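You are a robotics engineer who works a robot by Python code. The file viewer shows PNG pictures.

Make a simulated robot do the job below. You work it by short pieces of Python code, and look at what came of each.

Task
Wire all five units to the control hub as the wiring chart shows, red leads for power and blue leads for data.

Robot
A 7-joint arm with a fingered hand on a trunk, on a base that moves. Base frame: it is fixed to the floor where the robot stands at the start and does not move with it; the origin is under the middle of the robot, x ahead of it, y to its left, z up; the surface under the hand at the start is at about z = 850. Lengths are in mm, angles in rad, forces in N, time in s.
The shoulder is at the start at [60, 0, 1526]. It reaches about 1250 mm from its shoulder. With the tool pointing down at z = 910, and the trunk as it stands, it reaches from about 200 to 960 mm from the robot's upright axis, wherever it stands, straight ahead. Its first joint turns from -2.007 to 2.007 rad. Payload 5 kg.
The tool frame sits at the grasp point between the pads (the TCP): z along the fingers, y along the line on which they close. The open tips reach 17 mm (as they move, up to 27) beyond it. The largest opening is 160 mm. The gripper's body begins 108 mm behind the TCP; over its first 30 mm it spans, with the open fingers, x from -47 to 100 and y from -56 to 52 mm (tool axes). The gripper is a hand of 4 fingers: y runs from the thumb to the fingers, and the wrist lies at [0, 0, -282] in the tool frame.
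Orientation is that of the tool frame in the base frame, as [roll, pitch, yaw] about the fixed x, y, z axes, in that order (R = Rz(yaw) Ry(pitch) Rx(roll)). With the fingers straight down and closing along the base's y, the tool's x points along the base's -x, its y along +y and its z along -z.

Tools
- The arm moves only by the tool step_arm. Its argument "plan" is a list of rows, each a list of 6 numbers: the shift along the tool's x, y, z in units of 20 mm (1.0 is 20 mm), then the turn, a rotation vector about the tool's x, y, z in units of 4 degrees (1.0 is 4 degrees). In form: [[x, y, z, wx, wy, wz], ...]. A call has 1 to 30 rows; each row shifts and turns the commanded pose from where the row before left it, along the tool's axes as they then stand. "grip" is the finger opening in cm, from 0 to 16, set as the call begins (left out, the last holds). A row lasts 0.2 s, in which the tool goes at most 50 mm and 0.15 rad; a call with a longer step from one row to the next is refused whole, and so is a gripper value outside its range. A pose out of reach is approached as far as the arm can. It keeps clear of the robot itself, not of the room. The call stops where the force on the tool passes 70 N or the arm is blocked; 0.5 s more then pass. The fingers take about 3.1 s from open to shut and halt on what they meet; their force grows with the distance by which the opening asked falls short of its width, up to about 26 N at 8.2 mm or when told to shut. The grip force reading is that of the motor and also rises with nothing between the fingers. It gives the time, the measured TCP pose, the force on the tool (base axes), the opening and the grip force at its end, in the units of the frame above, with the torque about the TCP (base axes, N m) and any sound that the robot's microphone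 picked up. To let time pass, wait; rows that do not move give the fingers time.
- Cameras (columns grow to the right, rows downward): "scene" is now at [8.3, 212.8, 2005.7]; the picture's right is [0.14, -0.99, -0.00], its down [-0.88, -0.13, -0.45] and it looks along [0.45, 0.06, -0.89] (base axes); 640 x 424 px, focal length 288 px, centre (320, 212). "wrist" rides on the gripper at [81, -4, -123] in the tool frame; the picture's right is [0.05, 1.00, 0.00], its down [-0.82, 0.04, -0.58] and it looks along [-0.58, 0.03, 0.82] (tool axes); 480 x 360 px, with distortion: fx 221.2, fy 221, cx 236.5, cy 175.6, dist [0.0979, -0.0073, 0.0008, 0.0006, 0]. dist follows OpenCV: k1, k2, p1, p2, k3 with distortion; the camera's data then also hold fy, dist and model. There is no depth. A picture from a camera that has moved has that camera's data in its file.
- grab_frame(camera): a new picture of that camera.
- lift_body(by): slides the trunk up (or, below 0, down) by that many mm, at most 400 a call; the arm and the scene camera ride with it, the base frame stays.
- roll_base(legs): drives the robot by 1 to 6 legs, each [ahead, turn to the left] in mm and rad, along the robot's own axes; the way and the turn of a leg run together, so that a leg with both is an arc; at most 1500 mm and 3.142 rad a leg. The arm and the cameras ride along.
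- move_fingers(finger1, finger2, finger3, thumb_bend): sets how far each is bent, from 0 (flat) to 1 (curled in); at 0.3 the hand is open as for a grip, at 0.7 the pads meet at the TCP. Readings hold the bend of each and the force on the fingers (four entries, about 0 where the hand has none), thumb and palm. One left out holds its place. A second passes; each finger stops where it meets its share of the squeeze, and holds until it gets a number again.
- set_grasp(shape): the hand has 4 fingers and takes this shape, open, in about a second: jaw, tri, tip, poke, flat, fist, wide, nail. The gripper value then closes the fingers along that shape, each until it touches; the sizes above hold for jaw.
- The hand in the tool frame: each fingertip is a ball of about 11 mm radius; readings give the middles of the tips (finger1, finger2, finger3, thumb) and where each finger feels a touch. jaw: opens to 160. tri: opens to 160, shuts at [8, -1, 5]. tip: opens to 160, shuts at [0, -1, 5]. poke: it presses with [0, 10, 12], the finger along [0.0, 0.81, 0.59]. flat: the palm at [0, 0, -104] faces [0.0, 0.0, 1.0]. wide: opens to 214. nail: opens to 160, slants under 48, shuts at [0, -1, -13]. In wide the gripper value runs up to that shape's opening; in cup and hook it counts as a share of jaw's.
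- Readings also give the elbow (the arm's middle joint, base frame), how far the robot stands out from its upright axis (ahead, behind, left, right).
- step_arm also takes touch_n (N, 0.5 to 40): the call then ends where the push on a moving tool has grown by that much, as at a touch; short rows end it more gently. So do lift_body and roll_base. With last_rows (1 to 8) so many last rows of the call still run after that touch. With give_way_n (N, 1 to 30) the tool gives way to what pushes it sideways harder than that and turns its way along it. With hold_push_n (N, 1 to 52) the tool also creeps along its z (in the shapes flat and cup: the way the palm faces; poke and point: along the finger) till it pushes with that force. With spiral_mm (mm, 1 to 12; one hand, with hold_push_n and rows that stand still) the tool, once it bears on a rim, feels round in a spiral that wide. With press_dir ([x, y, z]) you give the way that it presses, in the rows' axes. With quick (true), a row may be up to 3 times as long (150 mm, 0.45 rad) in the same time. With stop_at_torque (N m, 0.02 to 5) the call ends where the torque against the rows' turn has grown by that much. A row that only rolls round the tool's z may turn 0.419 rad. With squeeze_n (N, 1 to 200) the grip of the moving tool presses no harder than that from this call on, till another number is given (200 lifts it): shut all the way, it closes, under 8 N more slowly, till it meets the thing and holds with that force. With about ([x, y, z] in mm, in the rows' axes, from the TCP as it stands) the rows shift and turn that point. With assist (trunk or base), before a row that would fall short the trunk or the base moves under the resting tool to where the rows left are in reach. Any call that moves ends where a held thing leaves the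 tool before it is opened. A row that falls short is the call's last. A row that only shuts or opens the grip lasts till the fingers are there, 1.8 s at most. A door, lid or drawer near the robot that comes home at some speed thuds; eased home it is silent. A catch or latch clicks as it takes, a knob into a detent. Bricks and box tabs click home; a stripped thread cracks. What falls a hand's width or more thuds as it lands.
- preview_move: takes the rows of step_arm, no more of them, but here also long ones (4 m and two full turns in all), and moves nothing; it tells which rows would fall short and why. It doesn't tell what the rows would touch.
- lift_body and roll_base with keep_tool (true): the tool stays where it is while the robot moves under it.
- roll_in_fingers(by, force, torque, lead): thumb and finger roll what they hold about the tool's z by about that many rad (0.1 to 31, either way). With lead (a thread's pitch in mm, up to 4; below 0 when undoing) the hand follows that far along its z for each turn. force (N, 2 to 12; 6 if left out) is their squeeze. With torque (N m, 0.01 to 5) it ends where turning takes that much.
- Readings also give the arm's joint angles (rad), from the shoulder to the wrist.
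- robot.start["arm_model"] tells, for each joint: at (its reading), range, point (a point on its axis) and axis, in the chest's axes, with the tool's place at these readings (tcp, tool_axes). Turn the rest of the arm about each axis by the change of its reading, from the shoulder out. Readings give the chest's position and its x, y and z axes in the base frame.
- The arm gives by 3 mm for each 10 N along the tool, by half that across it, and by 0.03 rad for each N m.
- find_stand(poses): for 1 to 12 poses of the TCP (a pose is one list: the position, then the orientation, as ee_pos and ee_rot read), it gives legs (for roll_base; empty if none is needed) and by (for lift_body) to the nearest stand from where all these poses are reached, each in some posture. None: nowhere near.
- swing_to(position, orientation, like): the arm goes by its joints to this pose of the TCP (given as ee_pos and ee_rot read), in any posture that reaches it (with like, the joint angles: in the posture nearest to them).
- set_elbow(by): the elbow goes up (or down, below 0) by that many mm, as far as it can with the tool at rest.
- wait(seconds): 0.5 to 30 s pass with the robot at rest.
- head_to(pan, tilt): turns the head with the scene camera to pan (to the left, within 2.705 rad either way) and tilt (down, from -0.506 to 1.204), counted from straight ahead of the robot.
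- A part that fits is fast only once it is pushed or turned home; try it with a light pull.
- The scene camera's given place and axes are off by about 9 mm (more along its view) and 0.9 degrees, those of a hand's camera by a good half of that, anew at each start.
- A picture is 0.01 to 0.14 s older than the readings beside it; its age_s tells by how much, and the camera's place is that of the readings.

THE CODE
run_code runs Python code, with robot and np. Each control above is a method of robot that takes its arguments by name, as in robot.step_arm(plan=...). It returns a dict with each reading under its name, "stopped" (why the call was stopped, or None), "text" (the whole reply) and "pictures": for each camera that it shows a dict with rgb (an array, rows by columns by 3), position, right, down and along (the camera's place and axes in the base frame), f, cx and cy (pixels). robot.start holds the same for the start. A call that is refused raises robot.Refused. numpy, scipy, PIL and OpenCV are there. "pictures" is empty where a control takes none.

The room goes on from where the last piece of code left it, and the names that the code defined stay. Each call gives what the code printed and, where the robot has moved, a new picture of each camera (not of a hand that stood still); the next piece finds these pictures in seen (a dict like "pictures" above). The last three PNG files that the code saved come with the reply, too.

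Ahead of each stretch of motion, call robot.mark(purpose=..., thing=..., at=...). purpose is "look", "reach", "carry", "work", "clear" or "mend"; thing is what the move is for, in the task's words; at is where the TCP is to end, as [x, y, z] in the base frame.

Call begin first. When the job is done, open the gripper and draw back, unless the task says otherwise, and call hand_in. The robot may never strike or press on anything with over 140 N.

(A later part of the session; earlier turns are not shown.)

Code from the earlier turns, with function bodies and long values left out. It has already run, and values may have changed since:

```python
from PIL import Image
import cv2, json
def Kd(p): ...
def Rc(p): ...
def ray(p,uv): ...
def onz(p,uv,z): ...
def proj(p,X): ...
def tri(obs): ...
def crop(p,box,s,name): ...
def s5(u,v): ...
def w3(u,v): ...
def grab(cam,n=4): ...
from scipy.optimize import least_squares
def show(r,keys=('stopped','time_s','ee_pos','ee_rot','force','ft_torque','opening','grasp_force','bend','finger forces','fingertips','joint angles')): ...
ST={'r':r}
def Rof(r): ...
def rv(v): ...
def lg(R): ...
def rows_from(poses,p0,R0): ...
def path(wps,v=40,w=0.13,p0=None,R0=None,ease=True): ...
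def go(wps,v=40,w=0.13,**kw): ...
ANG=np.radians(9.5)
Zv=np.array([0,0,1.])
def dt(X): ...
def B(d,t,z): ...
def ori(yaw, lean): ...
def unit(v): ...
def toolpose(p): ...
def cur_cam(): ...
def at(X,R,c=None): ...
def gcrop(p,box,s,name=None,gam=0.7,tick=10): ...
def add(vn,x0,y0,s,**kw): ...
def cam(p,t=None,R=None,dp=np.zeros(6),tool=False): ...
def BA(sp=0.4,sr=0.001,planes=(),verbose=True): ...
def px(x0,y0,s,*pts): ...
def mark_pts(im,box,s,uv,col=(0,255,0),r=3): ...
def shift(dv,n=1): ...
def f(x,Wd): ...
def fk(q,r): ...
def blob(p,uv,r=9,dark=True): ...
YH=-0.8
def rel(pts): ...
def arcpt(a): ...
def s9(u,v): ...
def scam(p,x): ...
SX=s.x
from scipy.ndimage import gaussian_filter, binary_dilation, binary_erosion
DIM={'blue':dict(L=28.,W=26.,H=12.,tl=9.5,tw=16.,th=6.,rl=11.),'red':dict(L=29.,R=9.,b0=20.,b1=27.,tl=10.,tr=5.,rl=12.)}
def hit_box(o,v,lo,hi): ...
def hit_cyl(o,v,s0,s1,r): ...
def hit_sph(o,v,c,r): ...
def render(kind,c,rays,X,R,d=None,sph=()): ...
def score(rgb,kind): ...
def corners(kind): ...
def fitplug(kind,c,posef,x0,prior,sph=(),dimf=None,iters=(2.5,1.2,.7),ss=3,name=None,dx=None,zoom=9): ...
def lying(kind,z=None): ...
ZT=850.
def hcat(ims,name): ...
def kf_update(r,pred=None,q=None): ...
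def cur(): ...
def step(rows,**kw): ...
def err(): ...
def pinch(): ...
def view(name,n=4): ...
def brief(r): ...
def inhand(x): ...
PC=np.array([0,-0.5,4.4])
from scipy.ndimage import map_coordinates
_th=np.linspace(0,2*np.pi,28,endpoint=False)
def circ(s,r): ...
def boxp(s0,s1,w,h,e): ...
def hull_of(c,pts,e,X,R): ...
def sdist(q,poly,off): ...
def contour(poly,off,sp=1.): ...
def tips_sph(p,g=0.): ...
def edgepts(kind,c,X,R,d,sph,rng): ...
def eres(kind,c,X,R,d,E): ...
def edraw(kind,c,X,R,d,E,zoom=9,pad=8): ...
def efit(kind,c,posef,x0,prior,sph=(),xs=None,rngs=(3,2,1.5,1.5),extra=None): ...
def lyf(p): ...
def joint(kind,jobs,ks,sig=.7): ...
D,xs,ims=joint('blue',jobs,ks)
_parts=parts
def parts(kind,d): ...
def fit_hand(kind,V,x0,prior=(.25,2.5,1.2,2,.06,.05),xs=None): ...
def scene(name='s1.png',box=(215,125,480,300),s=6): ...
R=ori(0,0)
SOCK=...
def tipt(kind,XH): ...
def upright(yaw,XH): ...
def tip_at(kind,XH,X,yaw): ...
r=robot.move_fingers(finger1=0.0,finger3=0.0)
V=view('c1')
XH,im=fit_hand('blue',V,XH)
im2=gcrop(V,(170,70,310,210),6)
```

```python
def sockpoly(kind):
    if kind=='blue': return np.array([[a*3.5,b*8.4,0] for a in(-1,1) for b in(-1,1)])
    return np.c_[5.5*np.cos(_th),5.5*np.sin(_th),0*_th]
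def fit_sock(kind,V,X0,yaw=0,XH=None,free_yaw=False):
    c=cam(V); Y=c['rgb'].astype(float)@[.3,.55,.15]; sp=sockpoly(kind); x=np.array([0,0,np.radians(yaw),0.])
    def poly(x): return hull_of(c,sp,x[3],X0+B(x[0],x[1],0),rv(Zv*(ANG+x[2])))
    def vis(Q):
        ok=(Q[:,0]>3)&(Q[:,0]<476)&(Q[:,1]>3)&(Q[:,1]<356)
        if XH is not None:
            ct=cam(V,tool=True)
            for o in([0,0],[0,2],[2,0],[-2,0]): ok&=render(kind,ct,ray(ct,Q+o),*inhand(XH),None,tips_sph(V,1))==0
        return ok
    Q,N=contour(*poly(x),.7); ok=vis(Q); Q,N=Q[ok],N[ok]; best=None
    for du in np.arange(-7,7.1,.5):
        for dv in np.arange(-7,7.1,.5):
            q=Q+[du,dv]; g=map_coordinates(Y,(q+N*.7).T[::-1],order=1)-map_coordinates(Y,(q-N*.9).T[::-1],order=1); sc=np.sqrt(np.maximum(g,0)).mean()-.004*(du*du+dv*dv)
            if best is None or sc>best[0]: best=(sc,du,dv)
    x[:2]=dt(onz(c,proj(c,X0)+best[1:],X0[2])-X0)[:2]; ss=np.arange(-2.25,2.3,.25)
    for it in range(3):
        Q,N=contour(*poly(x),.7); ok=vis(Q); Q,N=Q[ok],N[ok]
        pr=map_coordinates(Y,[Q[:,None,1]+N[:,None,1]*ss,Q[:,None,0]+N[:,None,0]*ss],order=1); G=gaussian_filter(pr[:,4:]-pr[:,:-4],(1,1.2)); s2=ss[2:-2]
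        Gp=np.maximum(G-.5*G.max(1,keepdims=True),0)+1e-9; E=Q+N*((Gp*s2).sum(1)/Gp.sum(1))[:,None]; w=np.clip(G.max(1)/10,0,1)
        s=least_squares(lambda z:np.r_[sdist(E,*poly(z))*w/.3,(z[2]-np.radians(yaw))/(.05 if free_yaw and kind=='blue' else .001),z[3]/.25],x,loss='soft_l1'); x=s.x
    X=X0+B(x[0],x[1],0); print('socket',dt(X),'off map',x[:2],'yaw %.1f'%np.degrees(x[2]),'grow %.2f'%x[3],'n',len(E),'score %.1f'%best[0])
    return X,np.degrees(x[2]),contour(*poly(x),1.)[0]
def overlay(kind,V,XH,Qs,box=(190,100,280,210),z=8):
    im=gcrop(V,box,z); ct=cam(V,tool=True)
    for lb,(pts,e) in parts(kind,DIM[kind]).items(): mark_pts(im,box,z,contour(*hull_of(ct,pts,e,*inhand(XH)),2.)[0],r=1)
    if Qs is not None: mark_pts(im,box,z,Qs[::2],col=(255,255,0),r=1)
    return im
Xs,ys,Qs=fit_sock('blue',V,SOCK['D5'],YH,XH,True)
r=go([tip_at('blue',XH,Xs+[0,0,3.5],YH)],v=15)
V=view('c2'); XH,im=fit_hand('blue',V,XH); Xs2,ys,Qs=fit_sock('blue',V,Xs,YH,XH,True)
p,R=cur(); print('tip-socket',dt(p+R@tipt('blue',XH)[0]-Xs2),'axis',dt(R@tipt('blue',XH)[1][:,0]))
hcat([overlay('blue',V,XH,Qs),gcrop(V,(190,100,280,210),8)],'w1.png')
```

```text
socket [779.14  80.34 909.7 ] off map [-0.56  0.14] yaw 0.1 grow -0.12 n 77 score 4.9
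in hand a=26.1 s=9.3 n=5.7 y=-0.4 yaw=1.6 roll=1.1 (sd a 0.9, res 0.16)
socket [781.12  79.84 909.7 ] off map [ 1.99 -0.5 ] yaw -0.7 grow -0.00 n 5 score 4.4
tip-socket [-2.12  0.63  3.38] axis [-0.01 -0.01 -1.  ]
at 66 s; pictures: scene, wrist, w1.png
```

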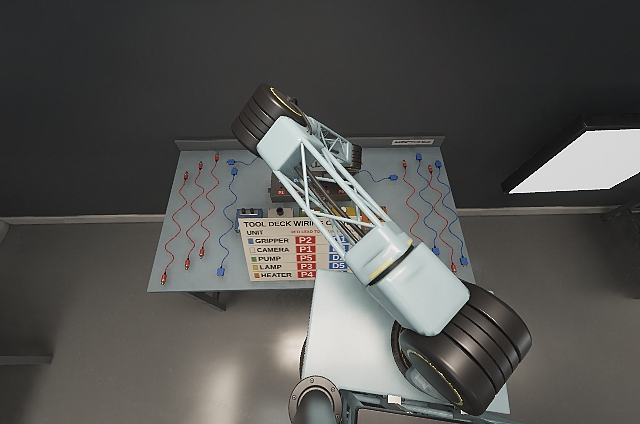

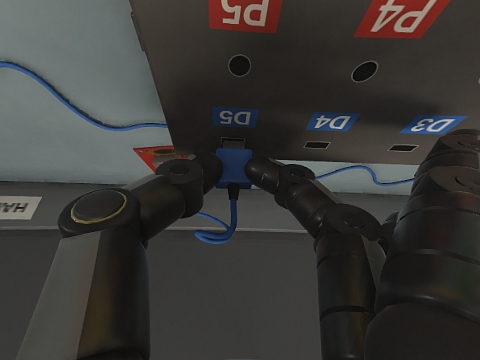

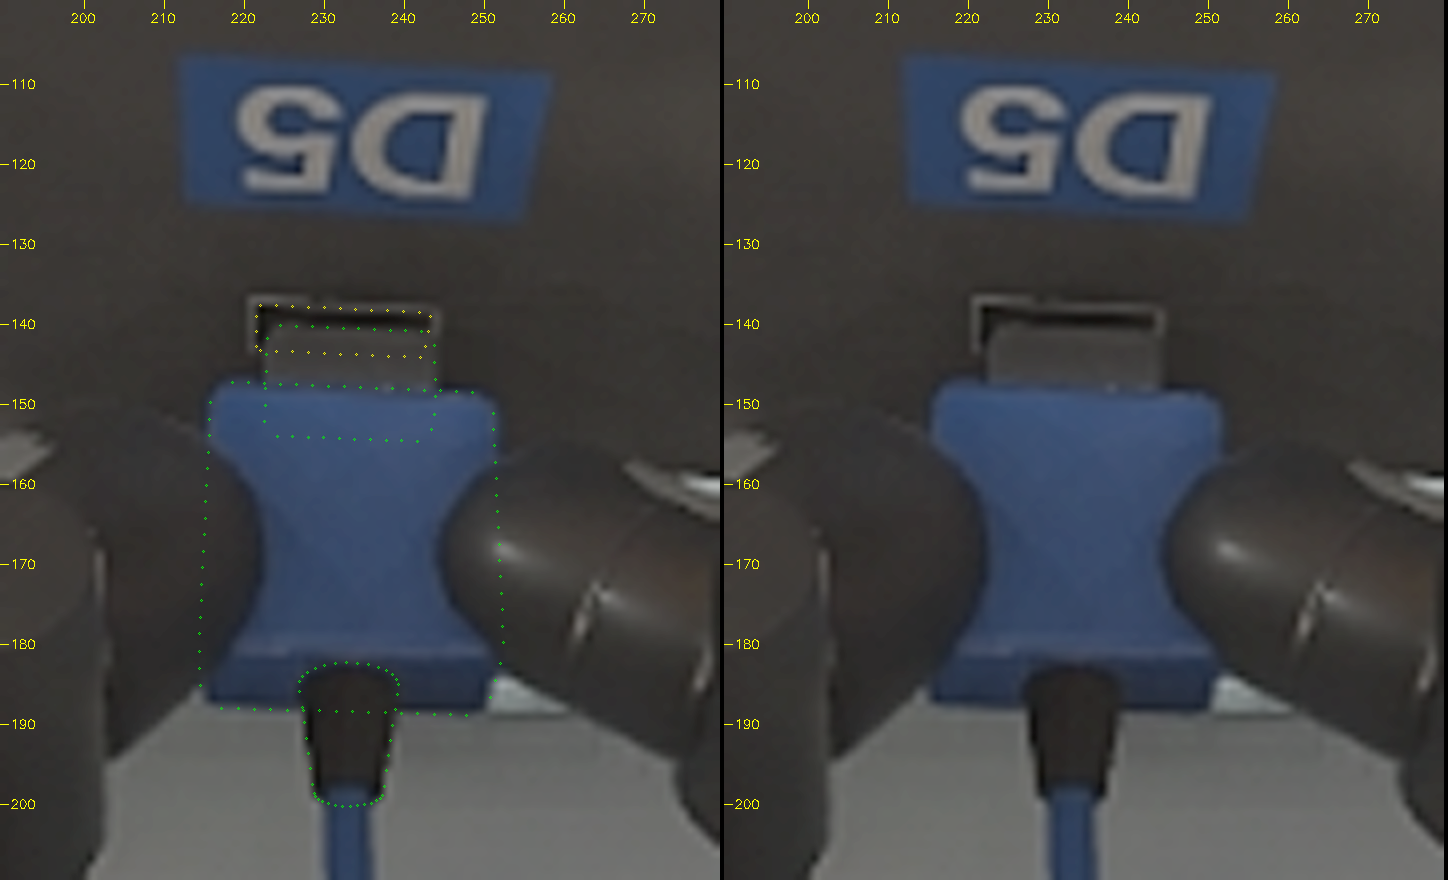

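```python
def tipw(kind): p,R=cur(); return p+R@tipt(kind,XH)[0]
robot.mark(purpose='work',thing='push blue plug into D5',at=list(SOCK['D5']+[0,0,22]))
r=step(rel([B(1,-.8,-.7),B(1,-.8,-3),B(1,-.8,-6),B(1,-.8,-9),B(1,-.8,-12)]),touch_n=4); brief(r); print('tip',dt(tipw('blue')-SOCK['D5']))
V=view('c3'); XH,im=fit_hand('blue',V,XH); hcat([overlay('blue',V,XH,None),gcrop(V,(190,100,280,210),8)],'w1.png')
```

```text
stopped stopped in row 5: the force on the tool changed by as much as was asked; the commanded pose now lies on the row's line, as far along as the tool got | time_s 67.4 | force [-1.2, -0.8, 0.2] | ft_torque [-0.01, -0.02, -0.03] | opening 128.4 | grasp_force 16.3 | bend [0.05, 0.67, 0.05, 0.65] | finger forces [0.0, 15.8, 0.1, 0.1, 16.1, 0.0] | touch [None, [-0.5, 11.4, 4.7], None, [0.2, -13.5, 3.0]] | 
tip [ 0.    0.64 -1.98]
in hand a=23.7 s=8.7 n=6.2 y=-0.3 yaw=1.0 roll=-0.4 (sd a 1.0, res 0.19)
at 67 s; pictures: scene, wrist, w1.png
```

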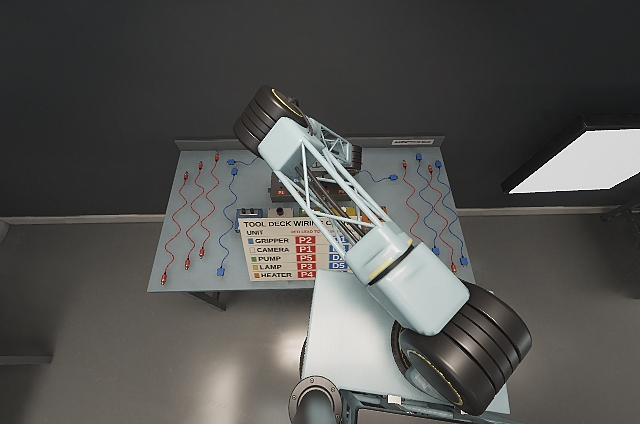

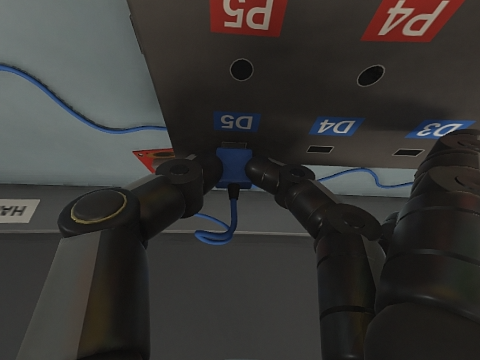

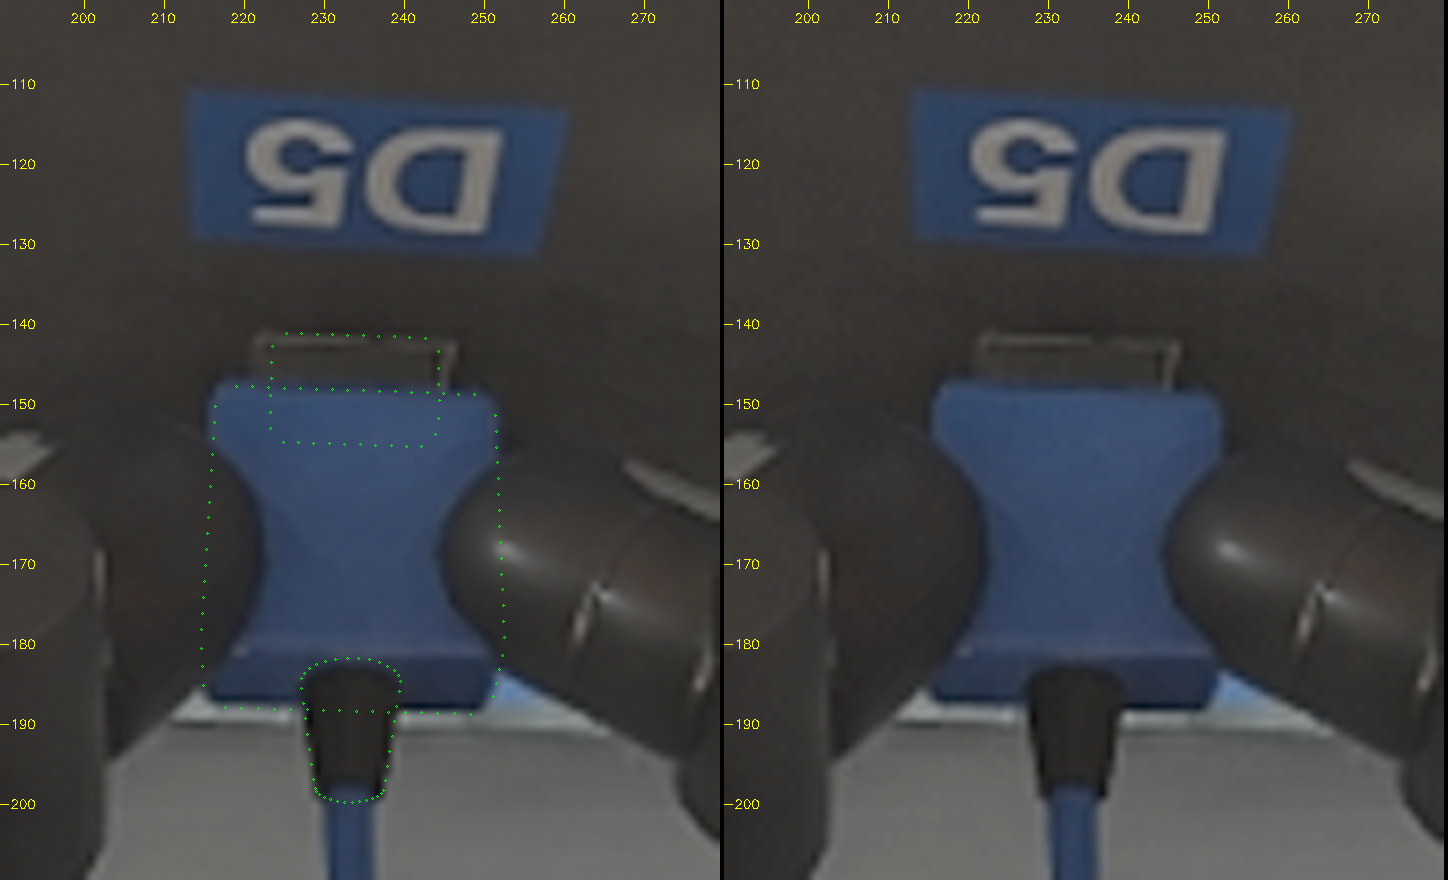

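```python
r=step(shift((0,0,-11),5)+[[0]*6]*2,touch_n=18); brief(r); print('tip',dt(tipw('blue')-SOCK['D5'])); print(r['text'][-250:])
V=view('c4'); XH2,im=fit_hand('blue',V,XH); hcat([overlay('blue',V,XH2,None),gcrop(V,(190,100,280,210),8)],'w1.png')
```

```text
stopped None | time_s 68.9 | force [-0.4, 0.0, 10.1] | mean force [-0.99, -0.03, 9.65] | ft_torque [-0.03, -0.03, -0.01] | opening 128.3 | grasp_force 18.5 | bend [0.05, 0.67, 0.05, 0.65] | finger forces [0.1, 18.2, 0.0, 0.0, 18.4, 0.0] | touch [None, [0.2, 13.1, 4.5], None, [-0.3, -13.6, 2.6]] | 
tip [  1.41   0.61 -10.9 ]
83.0, 107.0]
robot x, y, heading: [-2.4, -1.7, 0.002]
stands out: [772.0, 310.0, 453.0, 350.0]
chest position: [-1.3, -0.4, 1527.1]
chest axes: [[1.0, 0.0, 0.0004], [0.0, 1.0, -0.0001], [-0.0004, 0.0001, 1.0]]
head pan, tilt: [0.141, 1.1]
heard: snap
in hand a=23.0 s=10.0 n=5.8 y=-0.3 yaw=1.4 roll=0.2 (sd a 1.2, res 0.12)
at 69 s; pictures: scene, wrist, w1.png
```

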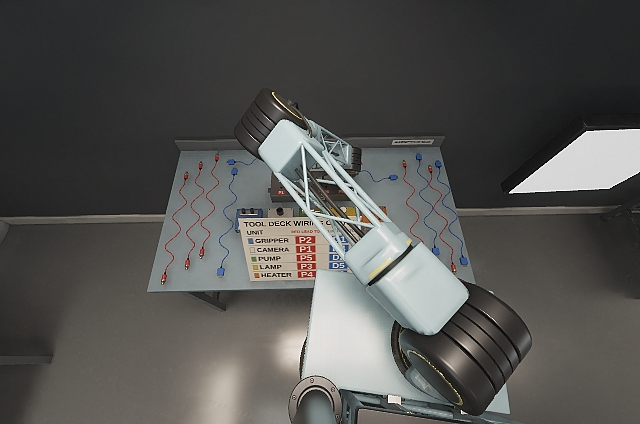

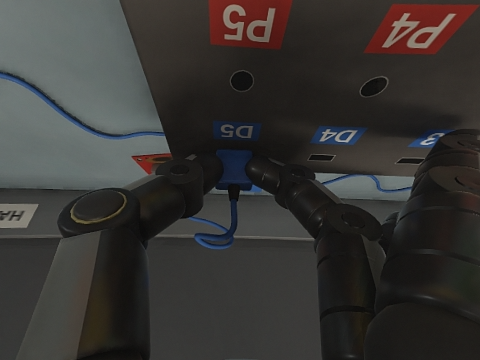

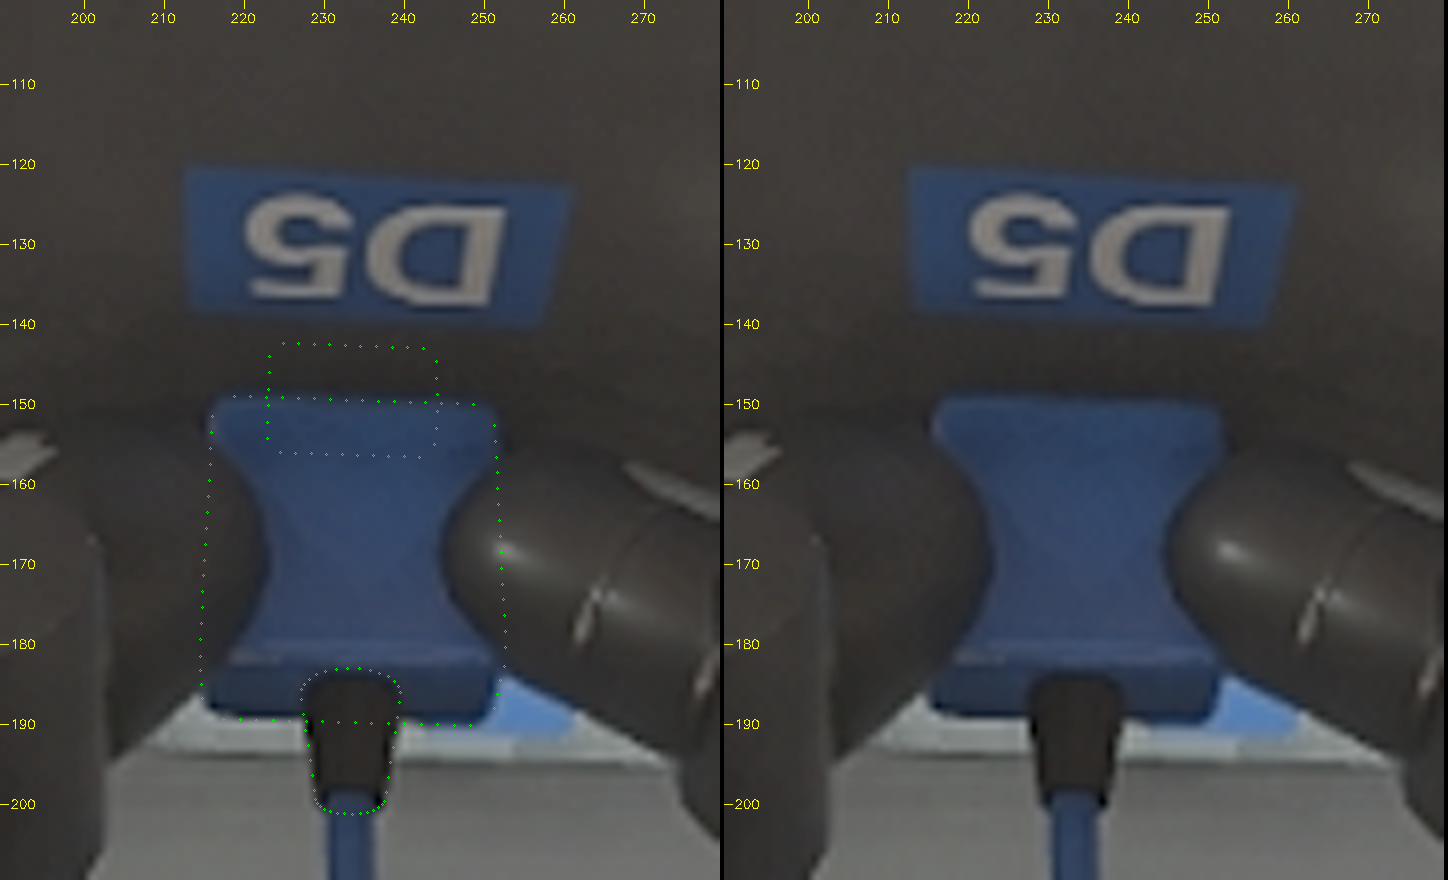

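```python
def heard(r): return [l for l in r['text'].split('\n') if l.startswith('heard')]
_brief=brief
def brief(r):
    show(r,('stopped','time_s','force','mean force','opening','finger forces','touch')); 
    if heard(r): print(heard(r))
r=step(shift((0,0,5.5),2)+[[0]*6]*2); brief(r)
robot.mark(purpose='clear',thing='blue plug in D5',at=list(B(760,60,990)))
r=step([[0]*6],grip=3.8); brief(r); print(r['bend'],r['shape'])
p,R=cur(); P0=p+R@PC
r=go([at(P0+B(-12,0,30),R),at(B(745,30,1000),ori(25,5)),at(B(765,-150,940),ori(88,0))],v=35); brief(r); print(r['joint angles'])
V=view('d1'); cs=scene(); gcrop(V,(0,0,480,360),3,'w1.png',tick=20);
```

```text
stopped None | time_s 69.8 | force [-0.9, 0.2, -1.8] | mean force [-0.54, -0.29, -2.96] | opening 128.5 | finger forces [0.0, 16.2, 0.1, 0.0, 16.1, 0.0] | touch [None, [-0.3, 12.1, 4.8], None, [0.8, -14.5, 3.1]] | 
stopped None | time_s 71.5 | force [0.1, 0.1, -0.3] | mean force [-0.17, -0.44, -1.03] | opening 38.3 | finger forces [0.0, 0.0, 0.0, 0.1, 0.0, 0.0] | 
[0.04, 0.61, 0.01, 0.6] tip
stopped None | time_s 74.9 | force [0.3, 0.7, 0.2] | opening 38.3 | finger forces [0.1, 0.0, 0.0, 0.0, 0.0, 0.0] | 
[-0.419, 1.449, -0.688, 1.431, -1.908, -0.738, -0.939]
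at 75 s; pictures: scene, wrist, s1.png, w1.png
```

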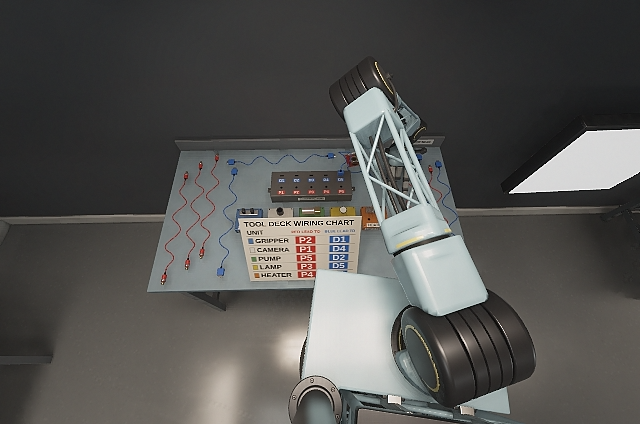

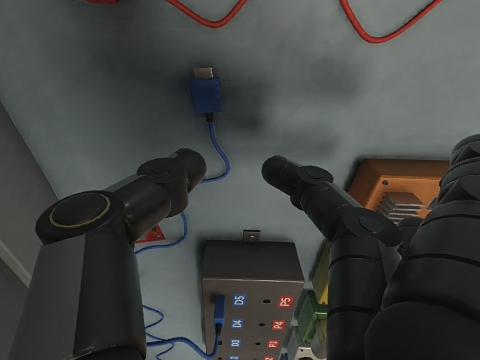

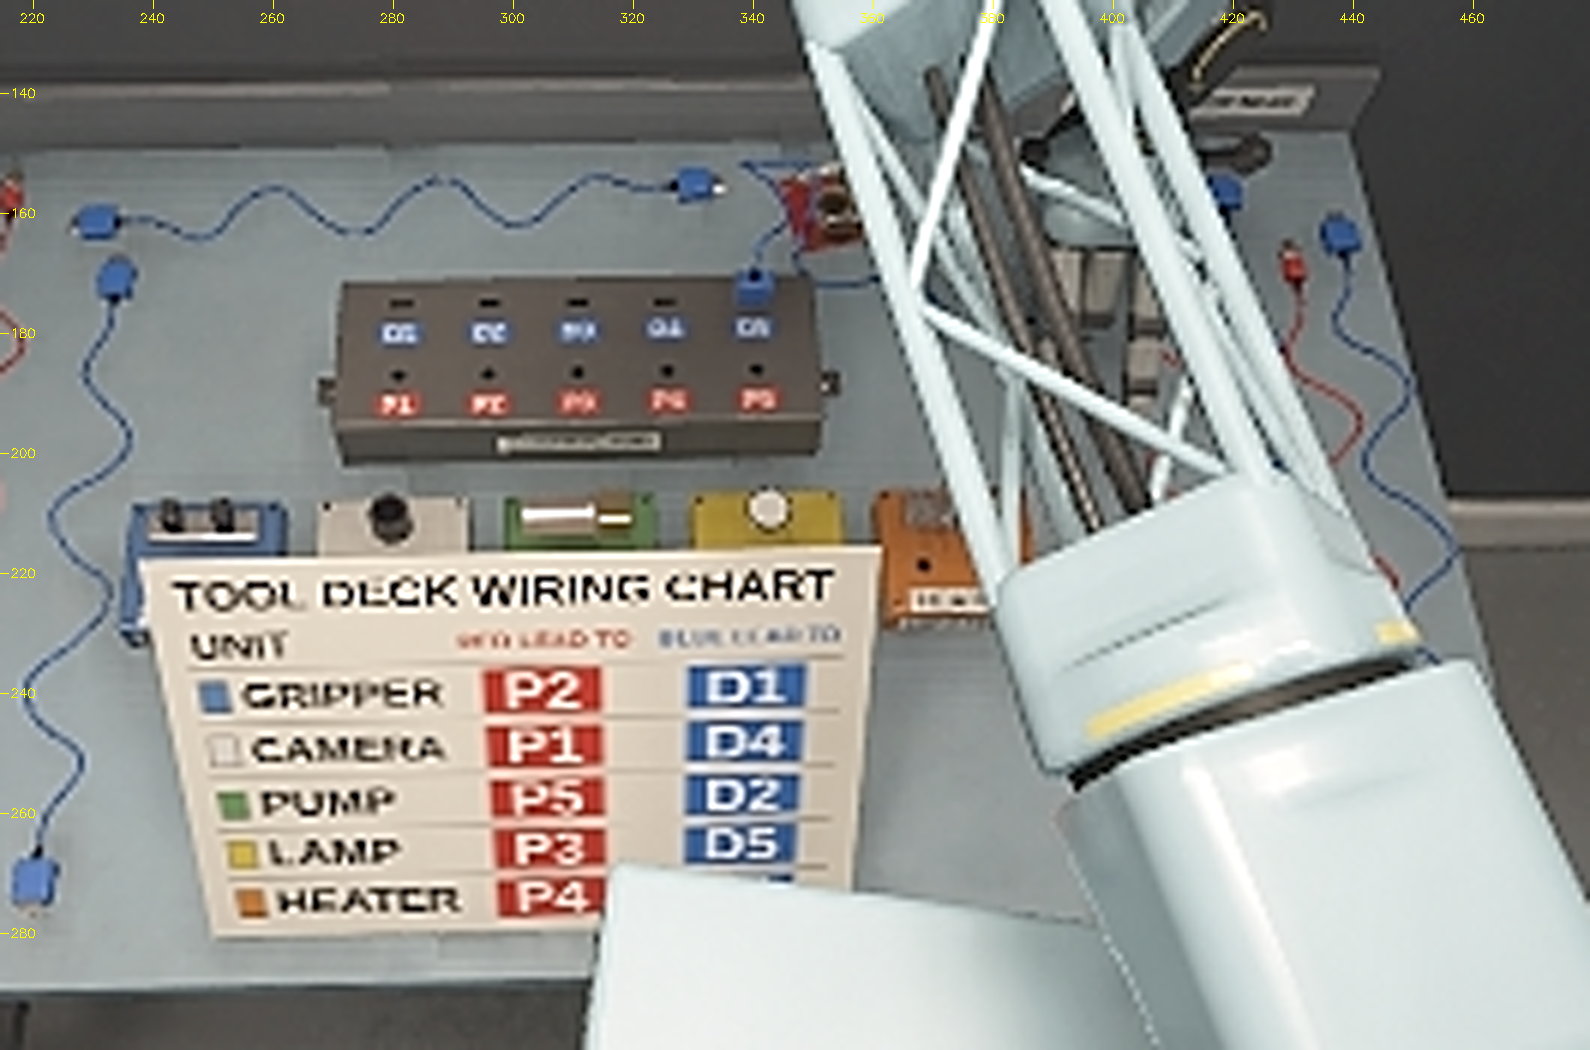

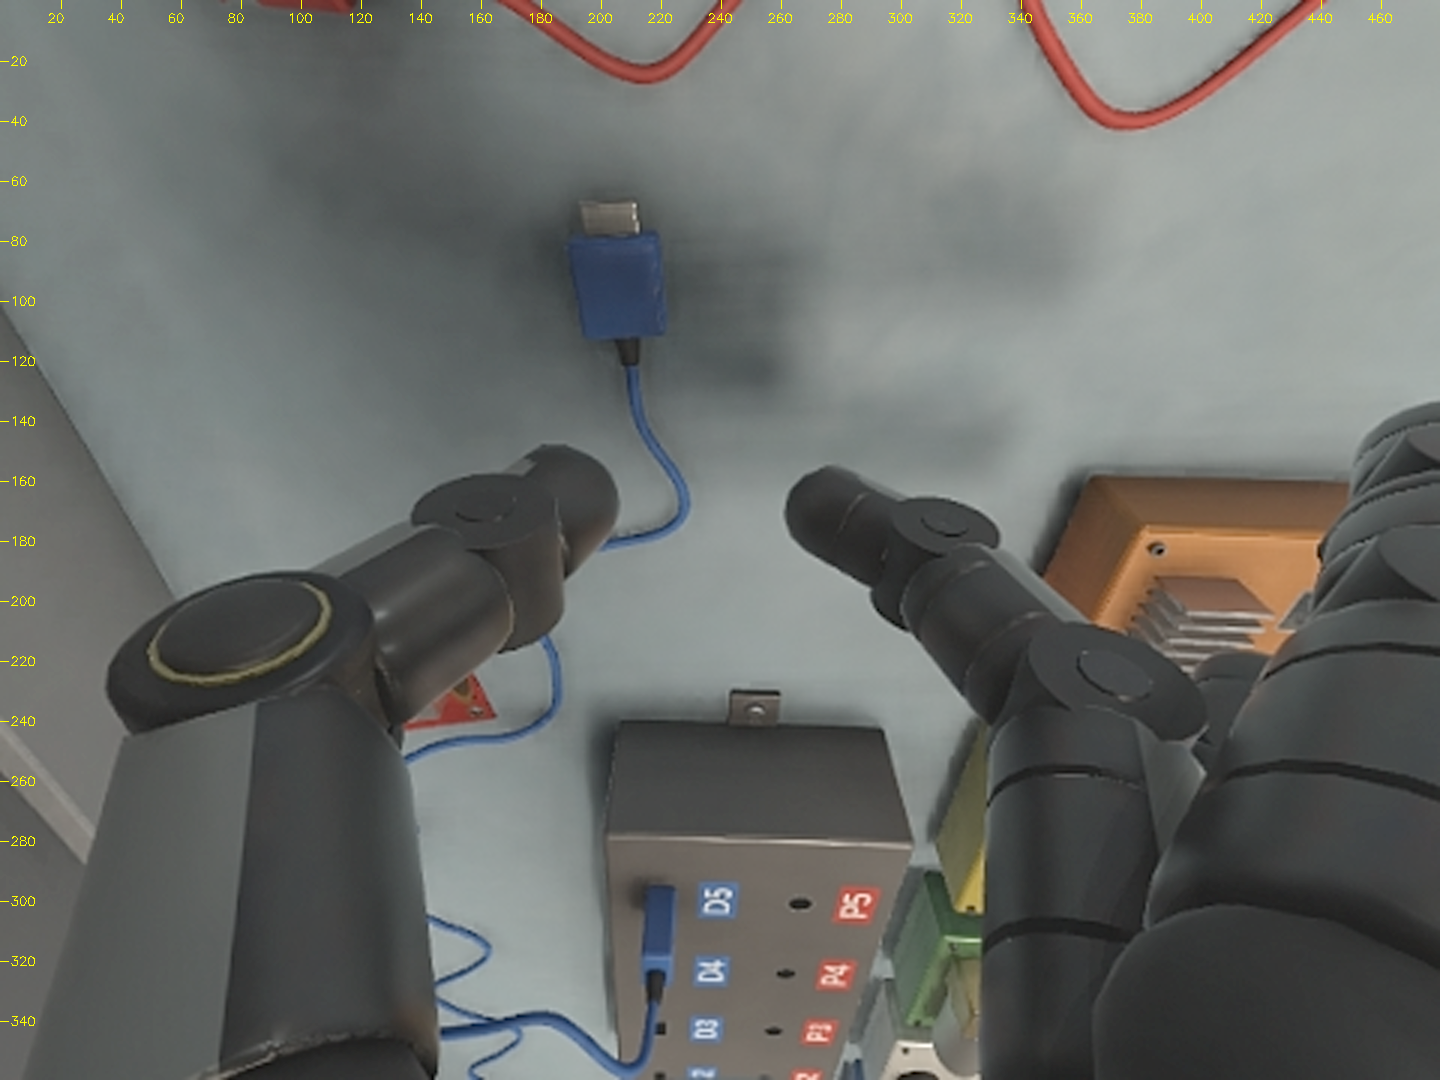

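```python
def blobs(kind,c,zc=860):
    sc=score(c['rgb'],kind); m=(sc>(0.085 if kind=='blue' else 0.14)).astype(np.uint8)
    dist=cv2.distanceTransform(m,cv2.DIST_L2,5); out=[]
    dep=(c['position'][2]-zc); thr=max(2.2,(4.2 if kind=='red' else 5.5)*221/dep*.8)
    n,lab,st,ce=cv2.connectedComponentsWithStats((dist>thr).astype(np.uint8))
    return [dt(onz(c,ce[i],zc)) for i in range(1,n) if st[i,4]>3]
def find_lying(kind,V,guess,yaw,dyaw=.3):
    c=cam(V); bl=blobs(kind,c); b=min(bl,key=lambda q:np.hypot(*(q[:2]-guess[:2]))); a=np.radians(yaw); off=14 if kind=='blue' else 10
    x0=[b[0]-off*np.cos(a),b[1]-off*np.sin(a),a]; hz=6.1 if kind=='blue' else 8
    x,sd,rms,_=fitplug(kind,c,lying(kind,ZT+hz),x0,[10,10,dyaw],iters=(2.5,1.2),ss=2)
    x,sd,m,im=efit(kind,c,lambda x:(B(x[0],x[1],ZT+hz+x[3]),rv(Zv*(ANG+x[2]))),list(x)+[0],[3,3,.1,.5],rngs=(2.5,1.5))
    print('lying',kind,'rear d=%.1f t=%.1f heading %.1f dz %.1f rms %.2f res %.2f'%(x[0],x[1],np.degrees(x[2]),x[3],rms,m)); return x,im
def nearyaw(y,ref): return ref+(y-ref+180)%360-180
def hand_yaw():
    R=cur()[1]; y=dt(R[:,1]); return np.degrees(np.arctan2(-y[0],y[1]))
def grasp(kind,x,sp=7.5,sq=14,zp=863.0):
    yaw=np.degrees(x[2])+180; R=ori(yaw,0); P=B(x[0]+sp*np.cos(x[2]),x[1]+sp*np.sin(x[2]),0); c=np.array([0,-0.8,4.4])
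    r=go([at(P+[0,0,886],R,c),at(P+[0,0,870],R,c)],v=25)
    p,R0=cur(); r=step(rows_from([at(P+[0,0,z],R,c) for z in(866.5,zp+.9)],p,R0),touch_n=7)
    r=step([[0]*6],grip=0,squeeze_n=sq)
    for i in range(4):
        if min(r['finger forces'][1],r['finger forces'][4])>sq*.6: break
        r=step([[0]*6]*2)
    brief(r); return r
def flatten():
    r=robot.move_fingers(finger1=0.0,finger3=0.0); ST['r']=r; return r
xl,im=find_lying('blue',V,np.array([780,-165]),-85); Image.fromarray(im).save('w1.png')
robot.mark(purpose='reach',thing='blue lead, second plug',at=list(B(xl[0],xl[1]-7,868)))
r=grasp('blue',xl,sq=16); print(pinch())
V=view('d2'); XH,im=fit_hand('blue',V,[np.pi/2,7.5,6.3,-.3,0,0],prior=(.03,2.5,1.2,2,.06,.05)); Image.fromarray(im).save('w2.png')
```

```text
lying blue rear d=790.9 t=-160.8 heading -84.8 dz -0.1 rms 0.03 res 0.08
stopped None | time_s 78.5 | force [0.3, 0.8, -0.4] | mean force [0.08, -0.19, -0.07] | opening 23.0 | finger forces [0.0, 13.8, 0.0, 0.1, 13.5, 0.1] | touch [None, [-0.3, 12.5, 6.0], None, [-0.1, -13.4, 6.4]] | 
[ 791.02 -169.11  864.27]
in hand a=92.0 s=8.7 n=7.0 y=0.1 yaw=-1.3 roll=0.5 (sd a 0.9, res 0.14)
at 79 s; pictures: scene, wrist, w1.png, w2.png
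```

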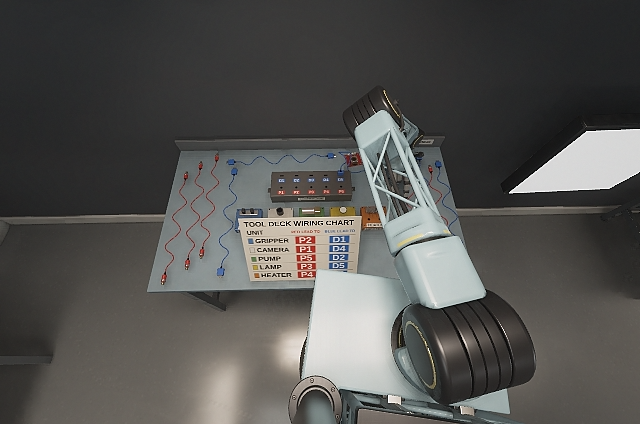

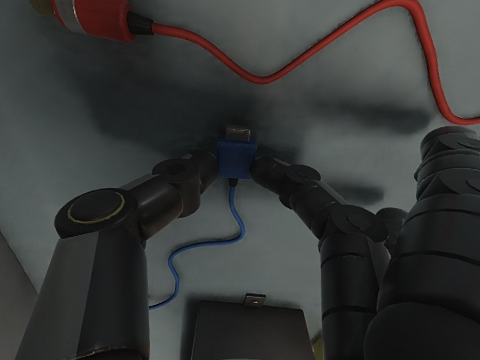

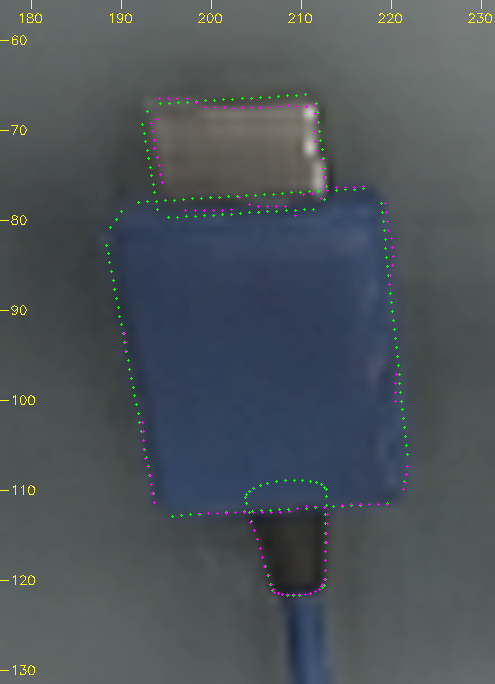

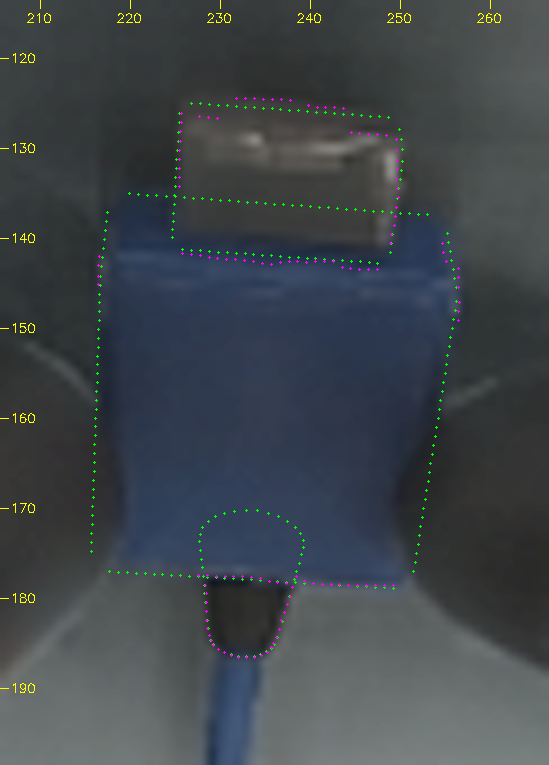

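```python
STN={'heaterR':(B(546,-110,888.5),90.)}
def pivot(kind,stn,via=(),lean=36,over=6,press=2.6,gap=15.5):
    global XH
    E,yaw=STN[stn]; out=-rv(Zv*(ANG+np.radians(yaw)))[:,0]; R=ori(yaw,0)
    def P(g,z): return np.r_[(E+out*g)[:2],z]
    r=go(list(via)+[at(P(gap+2,E[2]+30),R),at(P(gap,E[2]+15),R)],v=32)
    if r['stopped']: return r
    p,R0=cur(); zs=[(gap,E[2]+10),(gap,E[2]+5),(gap,E[2]),(gap-.3,E[2]-4.5),(gap-1.2,E[2]-9)]
    r=step(rows_from([at(P(g,z),R) for g,z in zs],p,R0),touch_n=14); brief(r)
    V=view('pv'); XH,im1=fit_hand(kind,V,[.65,XH[1],XH[2]-1,XH[3],0,0],prior=(.3,2,1.2,2,.06,.05))
    if r['stopped'] or not r.get('touch'): Image.fromarray(im1).save('w1.png'); return r
    a=np.degrees(XH[0]); lean=min(a-2,lean); ht=ZT+DIM[kind]['L']+DIM[kind]['tl']-XH[1]
    r=go([at(P(gap+7,ht+5),ori(yaw,lean*.7)),at(P(gap+9,ht+2.5),ori(yaw,lean))],v=15,w=.135)
    r=step(shift((0,0,-7),2),touch_n=3.5); p,R0=cur(); P0=p+R0@PC; print('stands at',dt(P0),'expected',ht)
    n=int(np.ceil((lean+over)/7.5)); r=step(rows_from([at(P0-[0,0,press],ori(yaw,l)) for l in np.linspace(lean,-over,n+1)],p,R0)); brief(r)
    r=go([at(P0+[0,0,30],ori(yaw,0))],v=20)
    V=view('pw'); XH,im2=fit_hand(kind,V,[.1,XH[1]+1,XH[2],XH[3],0,0],prior=(.3,2,1.2,2,.06,.05)); hcat([im1,im2],'w1.png'); brief(r); return r
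robot.mark(purpose='carry',thing='blue lead, second plug: tip it upright at the heater edge',at=list(B(546,-126,884)))
r=flatten()
r=pivot('blue','heaterR',via=[at(B(785,-168,895),ori(95,0)),at(B(680,-155,930),ori(92,0))])
```

```text
STOPPED stopped in row 4: the held thing left the tool; the commanded pose is now the measured one
at 81 s; pictures: scene, wrist
```

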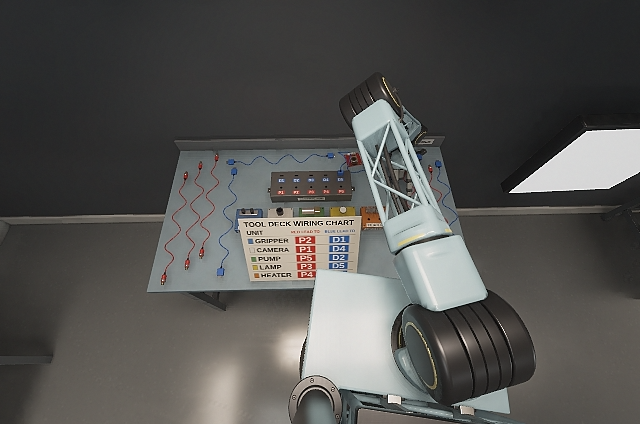

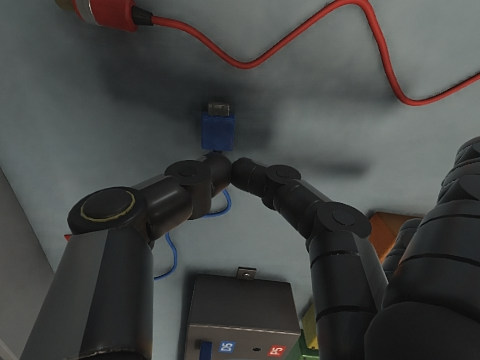

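```python
robot.mark(purpose='mend',thing='blue lead, second plug: grip anew',at=list(B(791,-169,867)))
r=step([[0]*6],grip=3.8,squeeze_n=200); brief(r); print(r['shape'],pinch())
V=view('d3'); xl,im=find_lying('blue',V,np.array([792,-175]),-85)
def grasp(kind,x,sp=8,roll=1.2,press=.8,via=()):
    yaw=np.degrees(x[2])+180; R=ori(yaw,0)@rv(np.array([np.radians(roll),0,0])); P=B(x[0]+sp*np.cos(x[2]),x[1]+sp*np.sin(x[2]),0); c=np.array([0,-0.8,4.4])
    wp=list(via)+([at(P+[0,0,886],R,c)] if pinch()[2]>895 else [])+[at(P+[0,0,868.5],R,c)]
    r=go(wp,v=25)
    r=step(shift((0,0,-8),3),touch_n=3); print('bench at',pinch(),r.get('touch'),r['stopped'] is not None)
    r=step(shift((0,0,-press),1),grip=0,squeeze_n=200)
    for i in range(4):
        if min(r['finger forces'][1],r['finger forces'][4])>4: break
        r=step([[0]*6]*2)
    brief(r); print(r['fingertips'][1],r['fingertips'][3]); return r
print(dt((ori(95,0)@rv(np.array([np.radians(1.2),0,0])))@np.array([0,20.,0])))
Image.fromarray(im).save('w1.png')
```

```text
stopped None | time_s 81.5 | force [-0.3, 0.0, 0.0] | mean force [-0.24, 0.37, -0.07] | opening 36.7 | finger forces [0.0, 0.1, 0.1, 0.0, 0.1, 0.1] | 
tip [ 781.02 -167.43  896.75]
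lying blue rear d=795.7 t=-162.0 heading -86.4 dz -0.3 rms 0.05 res 0.18
[-19.92  -1.74  -0.42]
at 82 s; pictures: scene, wrist, w1.png
```

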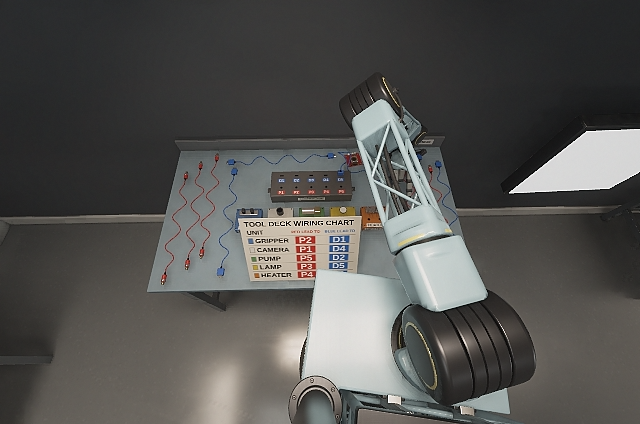

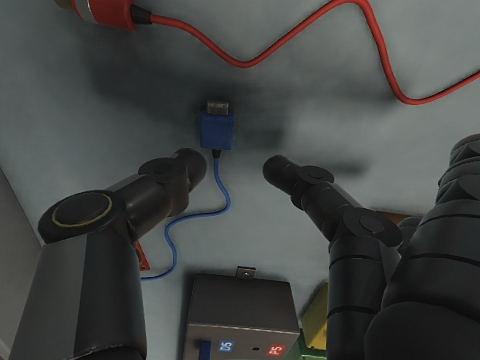

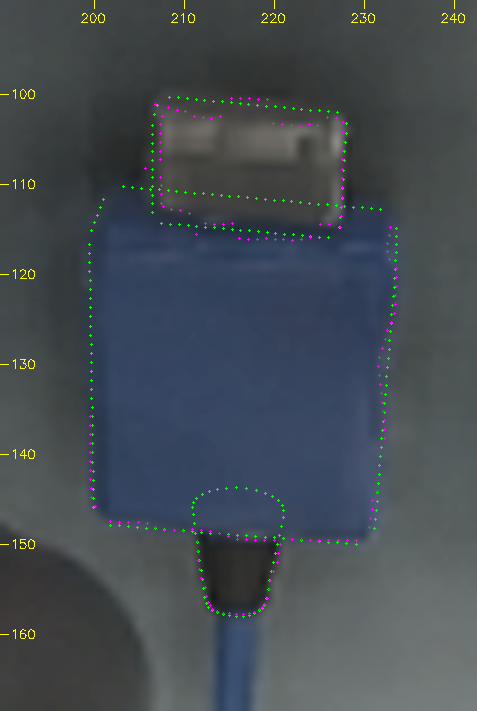

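```python
r=grasp('blue',xl,roll=1.5)
V=view('d4'); XH,im=fit_hand('blue',V,[np.pi/2,8,6.3,-.3,0,0],prior=(.02,2.5,1.2,2,.06,.05)); Image.fromarray(im).save('w1.png')
```

```text
bench at [ 795.73 -170.2   865.06] [None, [-2.2, 28.2, 19.6], None, None] True
stopped None | time_s 85.1 | force [-0.2, -0.4, -0.7] | opening 21.8 | finger forces [0.0, 23.7, 0.0, 0.1, 22.9, 0.1] | touch [None, [0.1, 13.2, 6.5], None, [-0.3, -12.0, 4.8]] | 
[0.5, 20.7, 4.9] [0.7, -21.1, 4.2]
in hand a=91.3 s=9.5 n=8.0 y=1.2 yaw=0.5 roll=0.5 (sd a 0.8, res 0.14)
at 85 s; pictures: scene, wrist, w1.png
```

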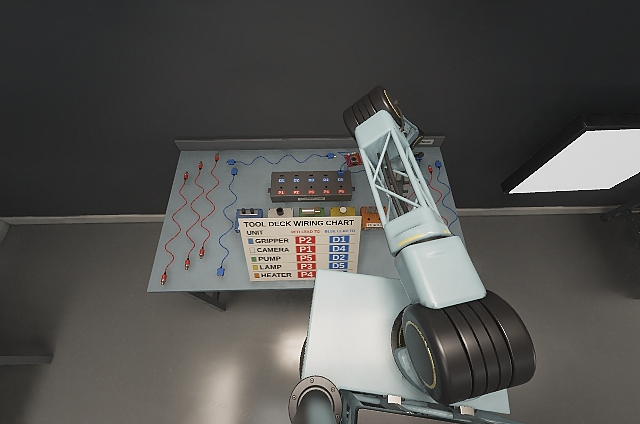

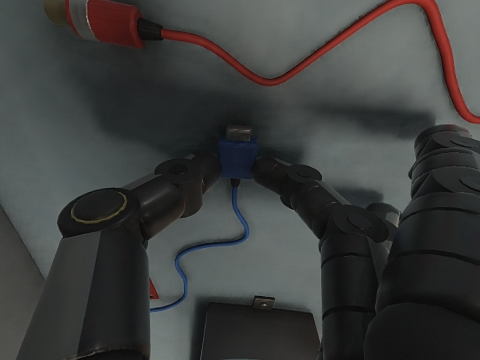

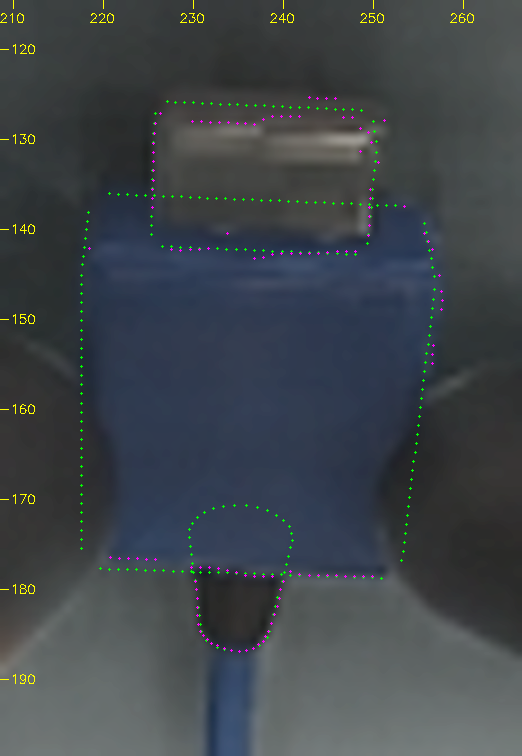

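```python
r=step([[0]*6],grip=2.9); brief(r)
p,R=cur(); P0=p+R@PC; r=step(rows_from([at(P0-[0,0,2.6],ori(hand_yaw(),0))],p,R)+[[0]*6]*2); brief(r); print(r['fingertips'][1],r['fingertips'][3])
r=step([[0]*6],grip=0)
for i in range(4):
    if min(r['finger forces'][1],r['finger forces'][4])>4: break
    r=step([[0]*6]*2)
brief(r); print(r['fingertips'][1],r['fingertips'][3],pinch())
V=view('d5'); XH,im=fit_hand('blue',V,[np.pi/2,8,6.3,-.3,0,0],prior=(.02,2.5,1.2,2,.06,.05)); Image.fromarray(im).save('w1.png')
```

```text
stopped None | time_s 86.4 | force [0.2, 0.6, 0.0] | mean force [0.13, 0.1, 1.0] | opening 28.3 | finger forces [0.0, 0.7, 0.0, 0.1, 0.0, 0.0] | touch [None, [-1.6, 22.0, 17.2], None, None] | 
stopped None | time_s 87.1 | force [0.8, -1.3, 3.9] | mean force [0.37, -0.73, 4.51] | opening 30.1 | finger forces [0.1, 0.4, 0.0, 0.0, 4.2, 0.0] | touch [None, [-1.0, 22.4, 17.6], None, [0.2, -28.0, 17.9]] | 
[-0.3, 24.7, 5.9] [-0.4, -25.0, 2.8]
stopped None | time_s 88.8 | force [2.6, 0.8, 5.5] | mean force [1.24, 0.4, 4.89] | opening 22.3 | finger forces [0.1, 23.8, 0.0, 0.0, 28.2, 0.0] | touch [None, [0.0, 14.3, 5.9], None, [0.3, -13.9, 6.7]] | 
[-0.1, 20.6, 6.0] [0.7, -21.6, 2.1] [ 796.57 -169.72  862.91]
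in hand a=91.3 s=9.3 n=7.7 y=1.5 yaw=0.2 roll=0.5 (sd a 0.8, res 0.19)
at 89 s; pictures: scene, wrist, w1.png
```

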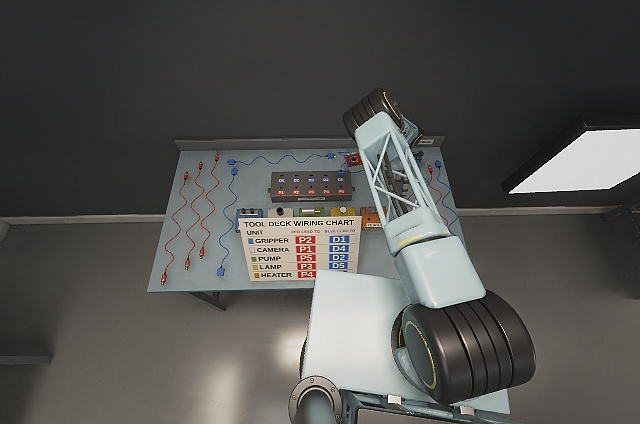

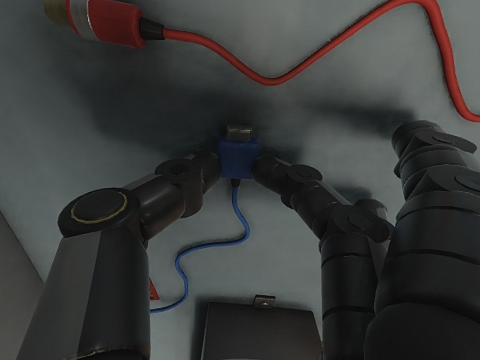

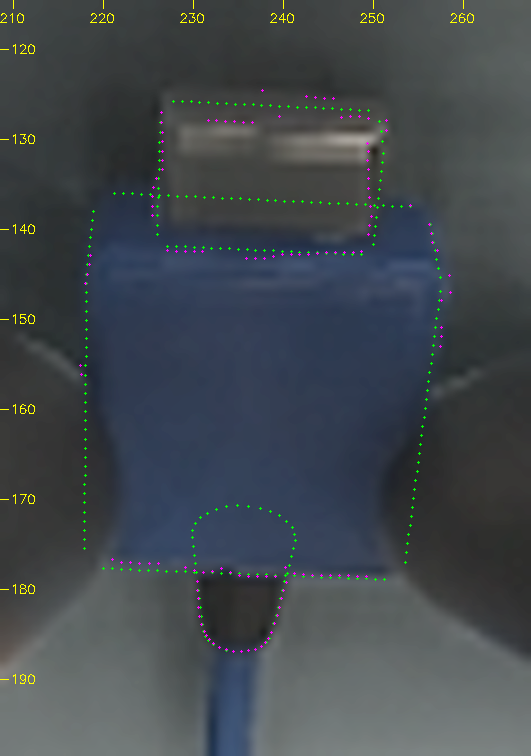

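```python
robot.mark(purpose='carry',thing='blue lead, second plug: tip it upright at the heater edge',at=list(B(546,-126,884)))
r=step(shift((0,0,5),1)+shift((0,0,16),2)); brief(r); print(r['fingertips'][1],r['fingertips'][3])
V=view('d6'); XH,im=fit_hand('blue',V,[np.pi/2,9,7,1,0,0],prior=(.05,2.5,1.2,2,.06,.05)); Image.fromarray(im).save('w1.png')
```

```text
stopped None | time_s 89.9 | force [-0.8, 0.1, -0.3] | opening 22.3 | finger forces [0.0, 24.0, 0.1, 0.0, 23.7, 0.0] | touch [None, [0.5, 14.0, 5.9], None, [-0.3, -11.6, 5.5]] | 
[-0.1, 20.6, 6.0] [0.7, -21.6, 2.1]
in hand a=89.7 s=8.1 n=6.7 y=1.4 yaw=-0.3 roll=-0.9 (sd a 1.0, res 0.15)
at 90 s; pictures: scene, wrist, w1.png
```

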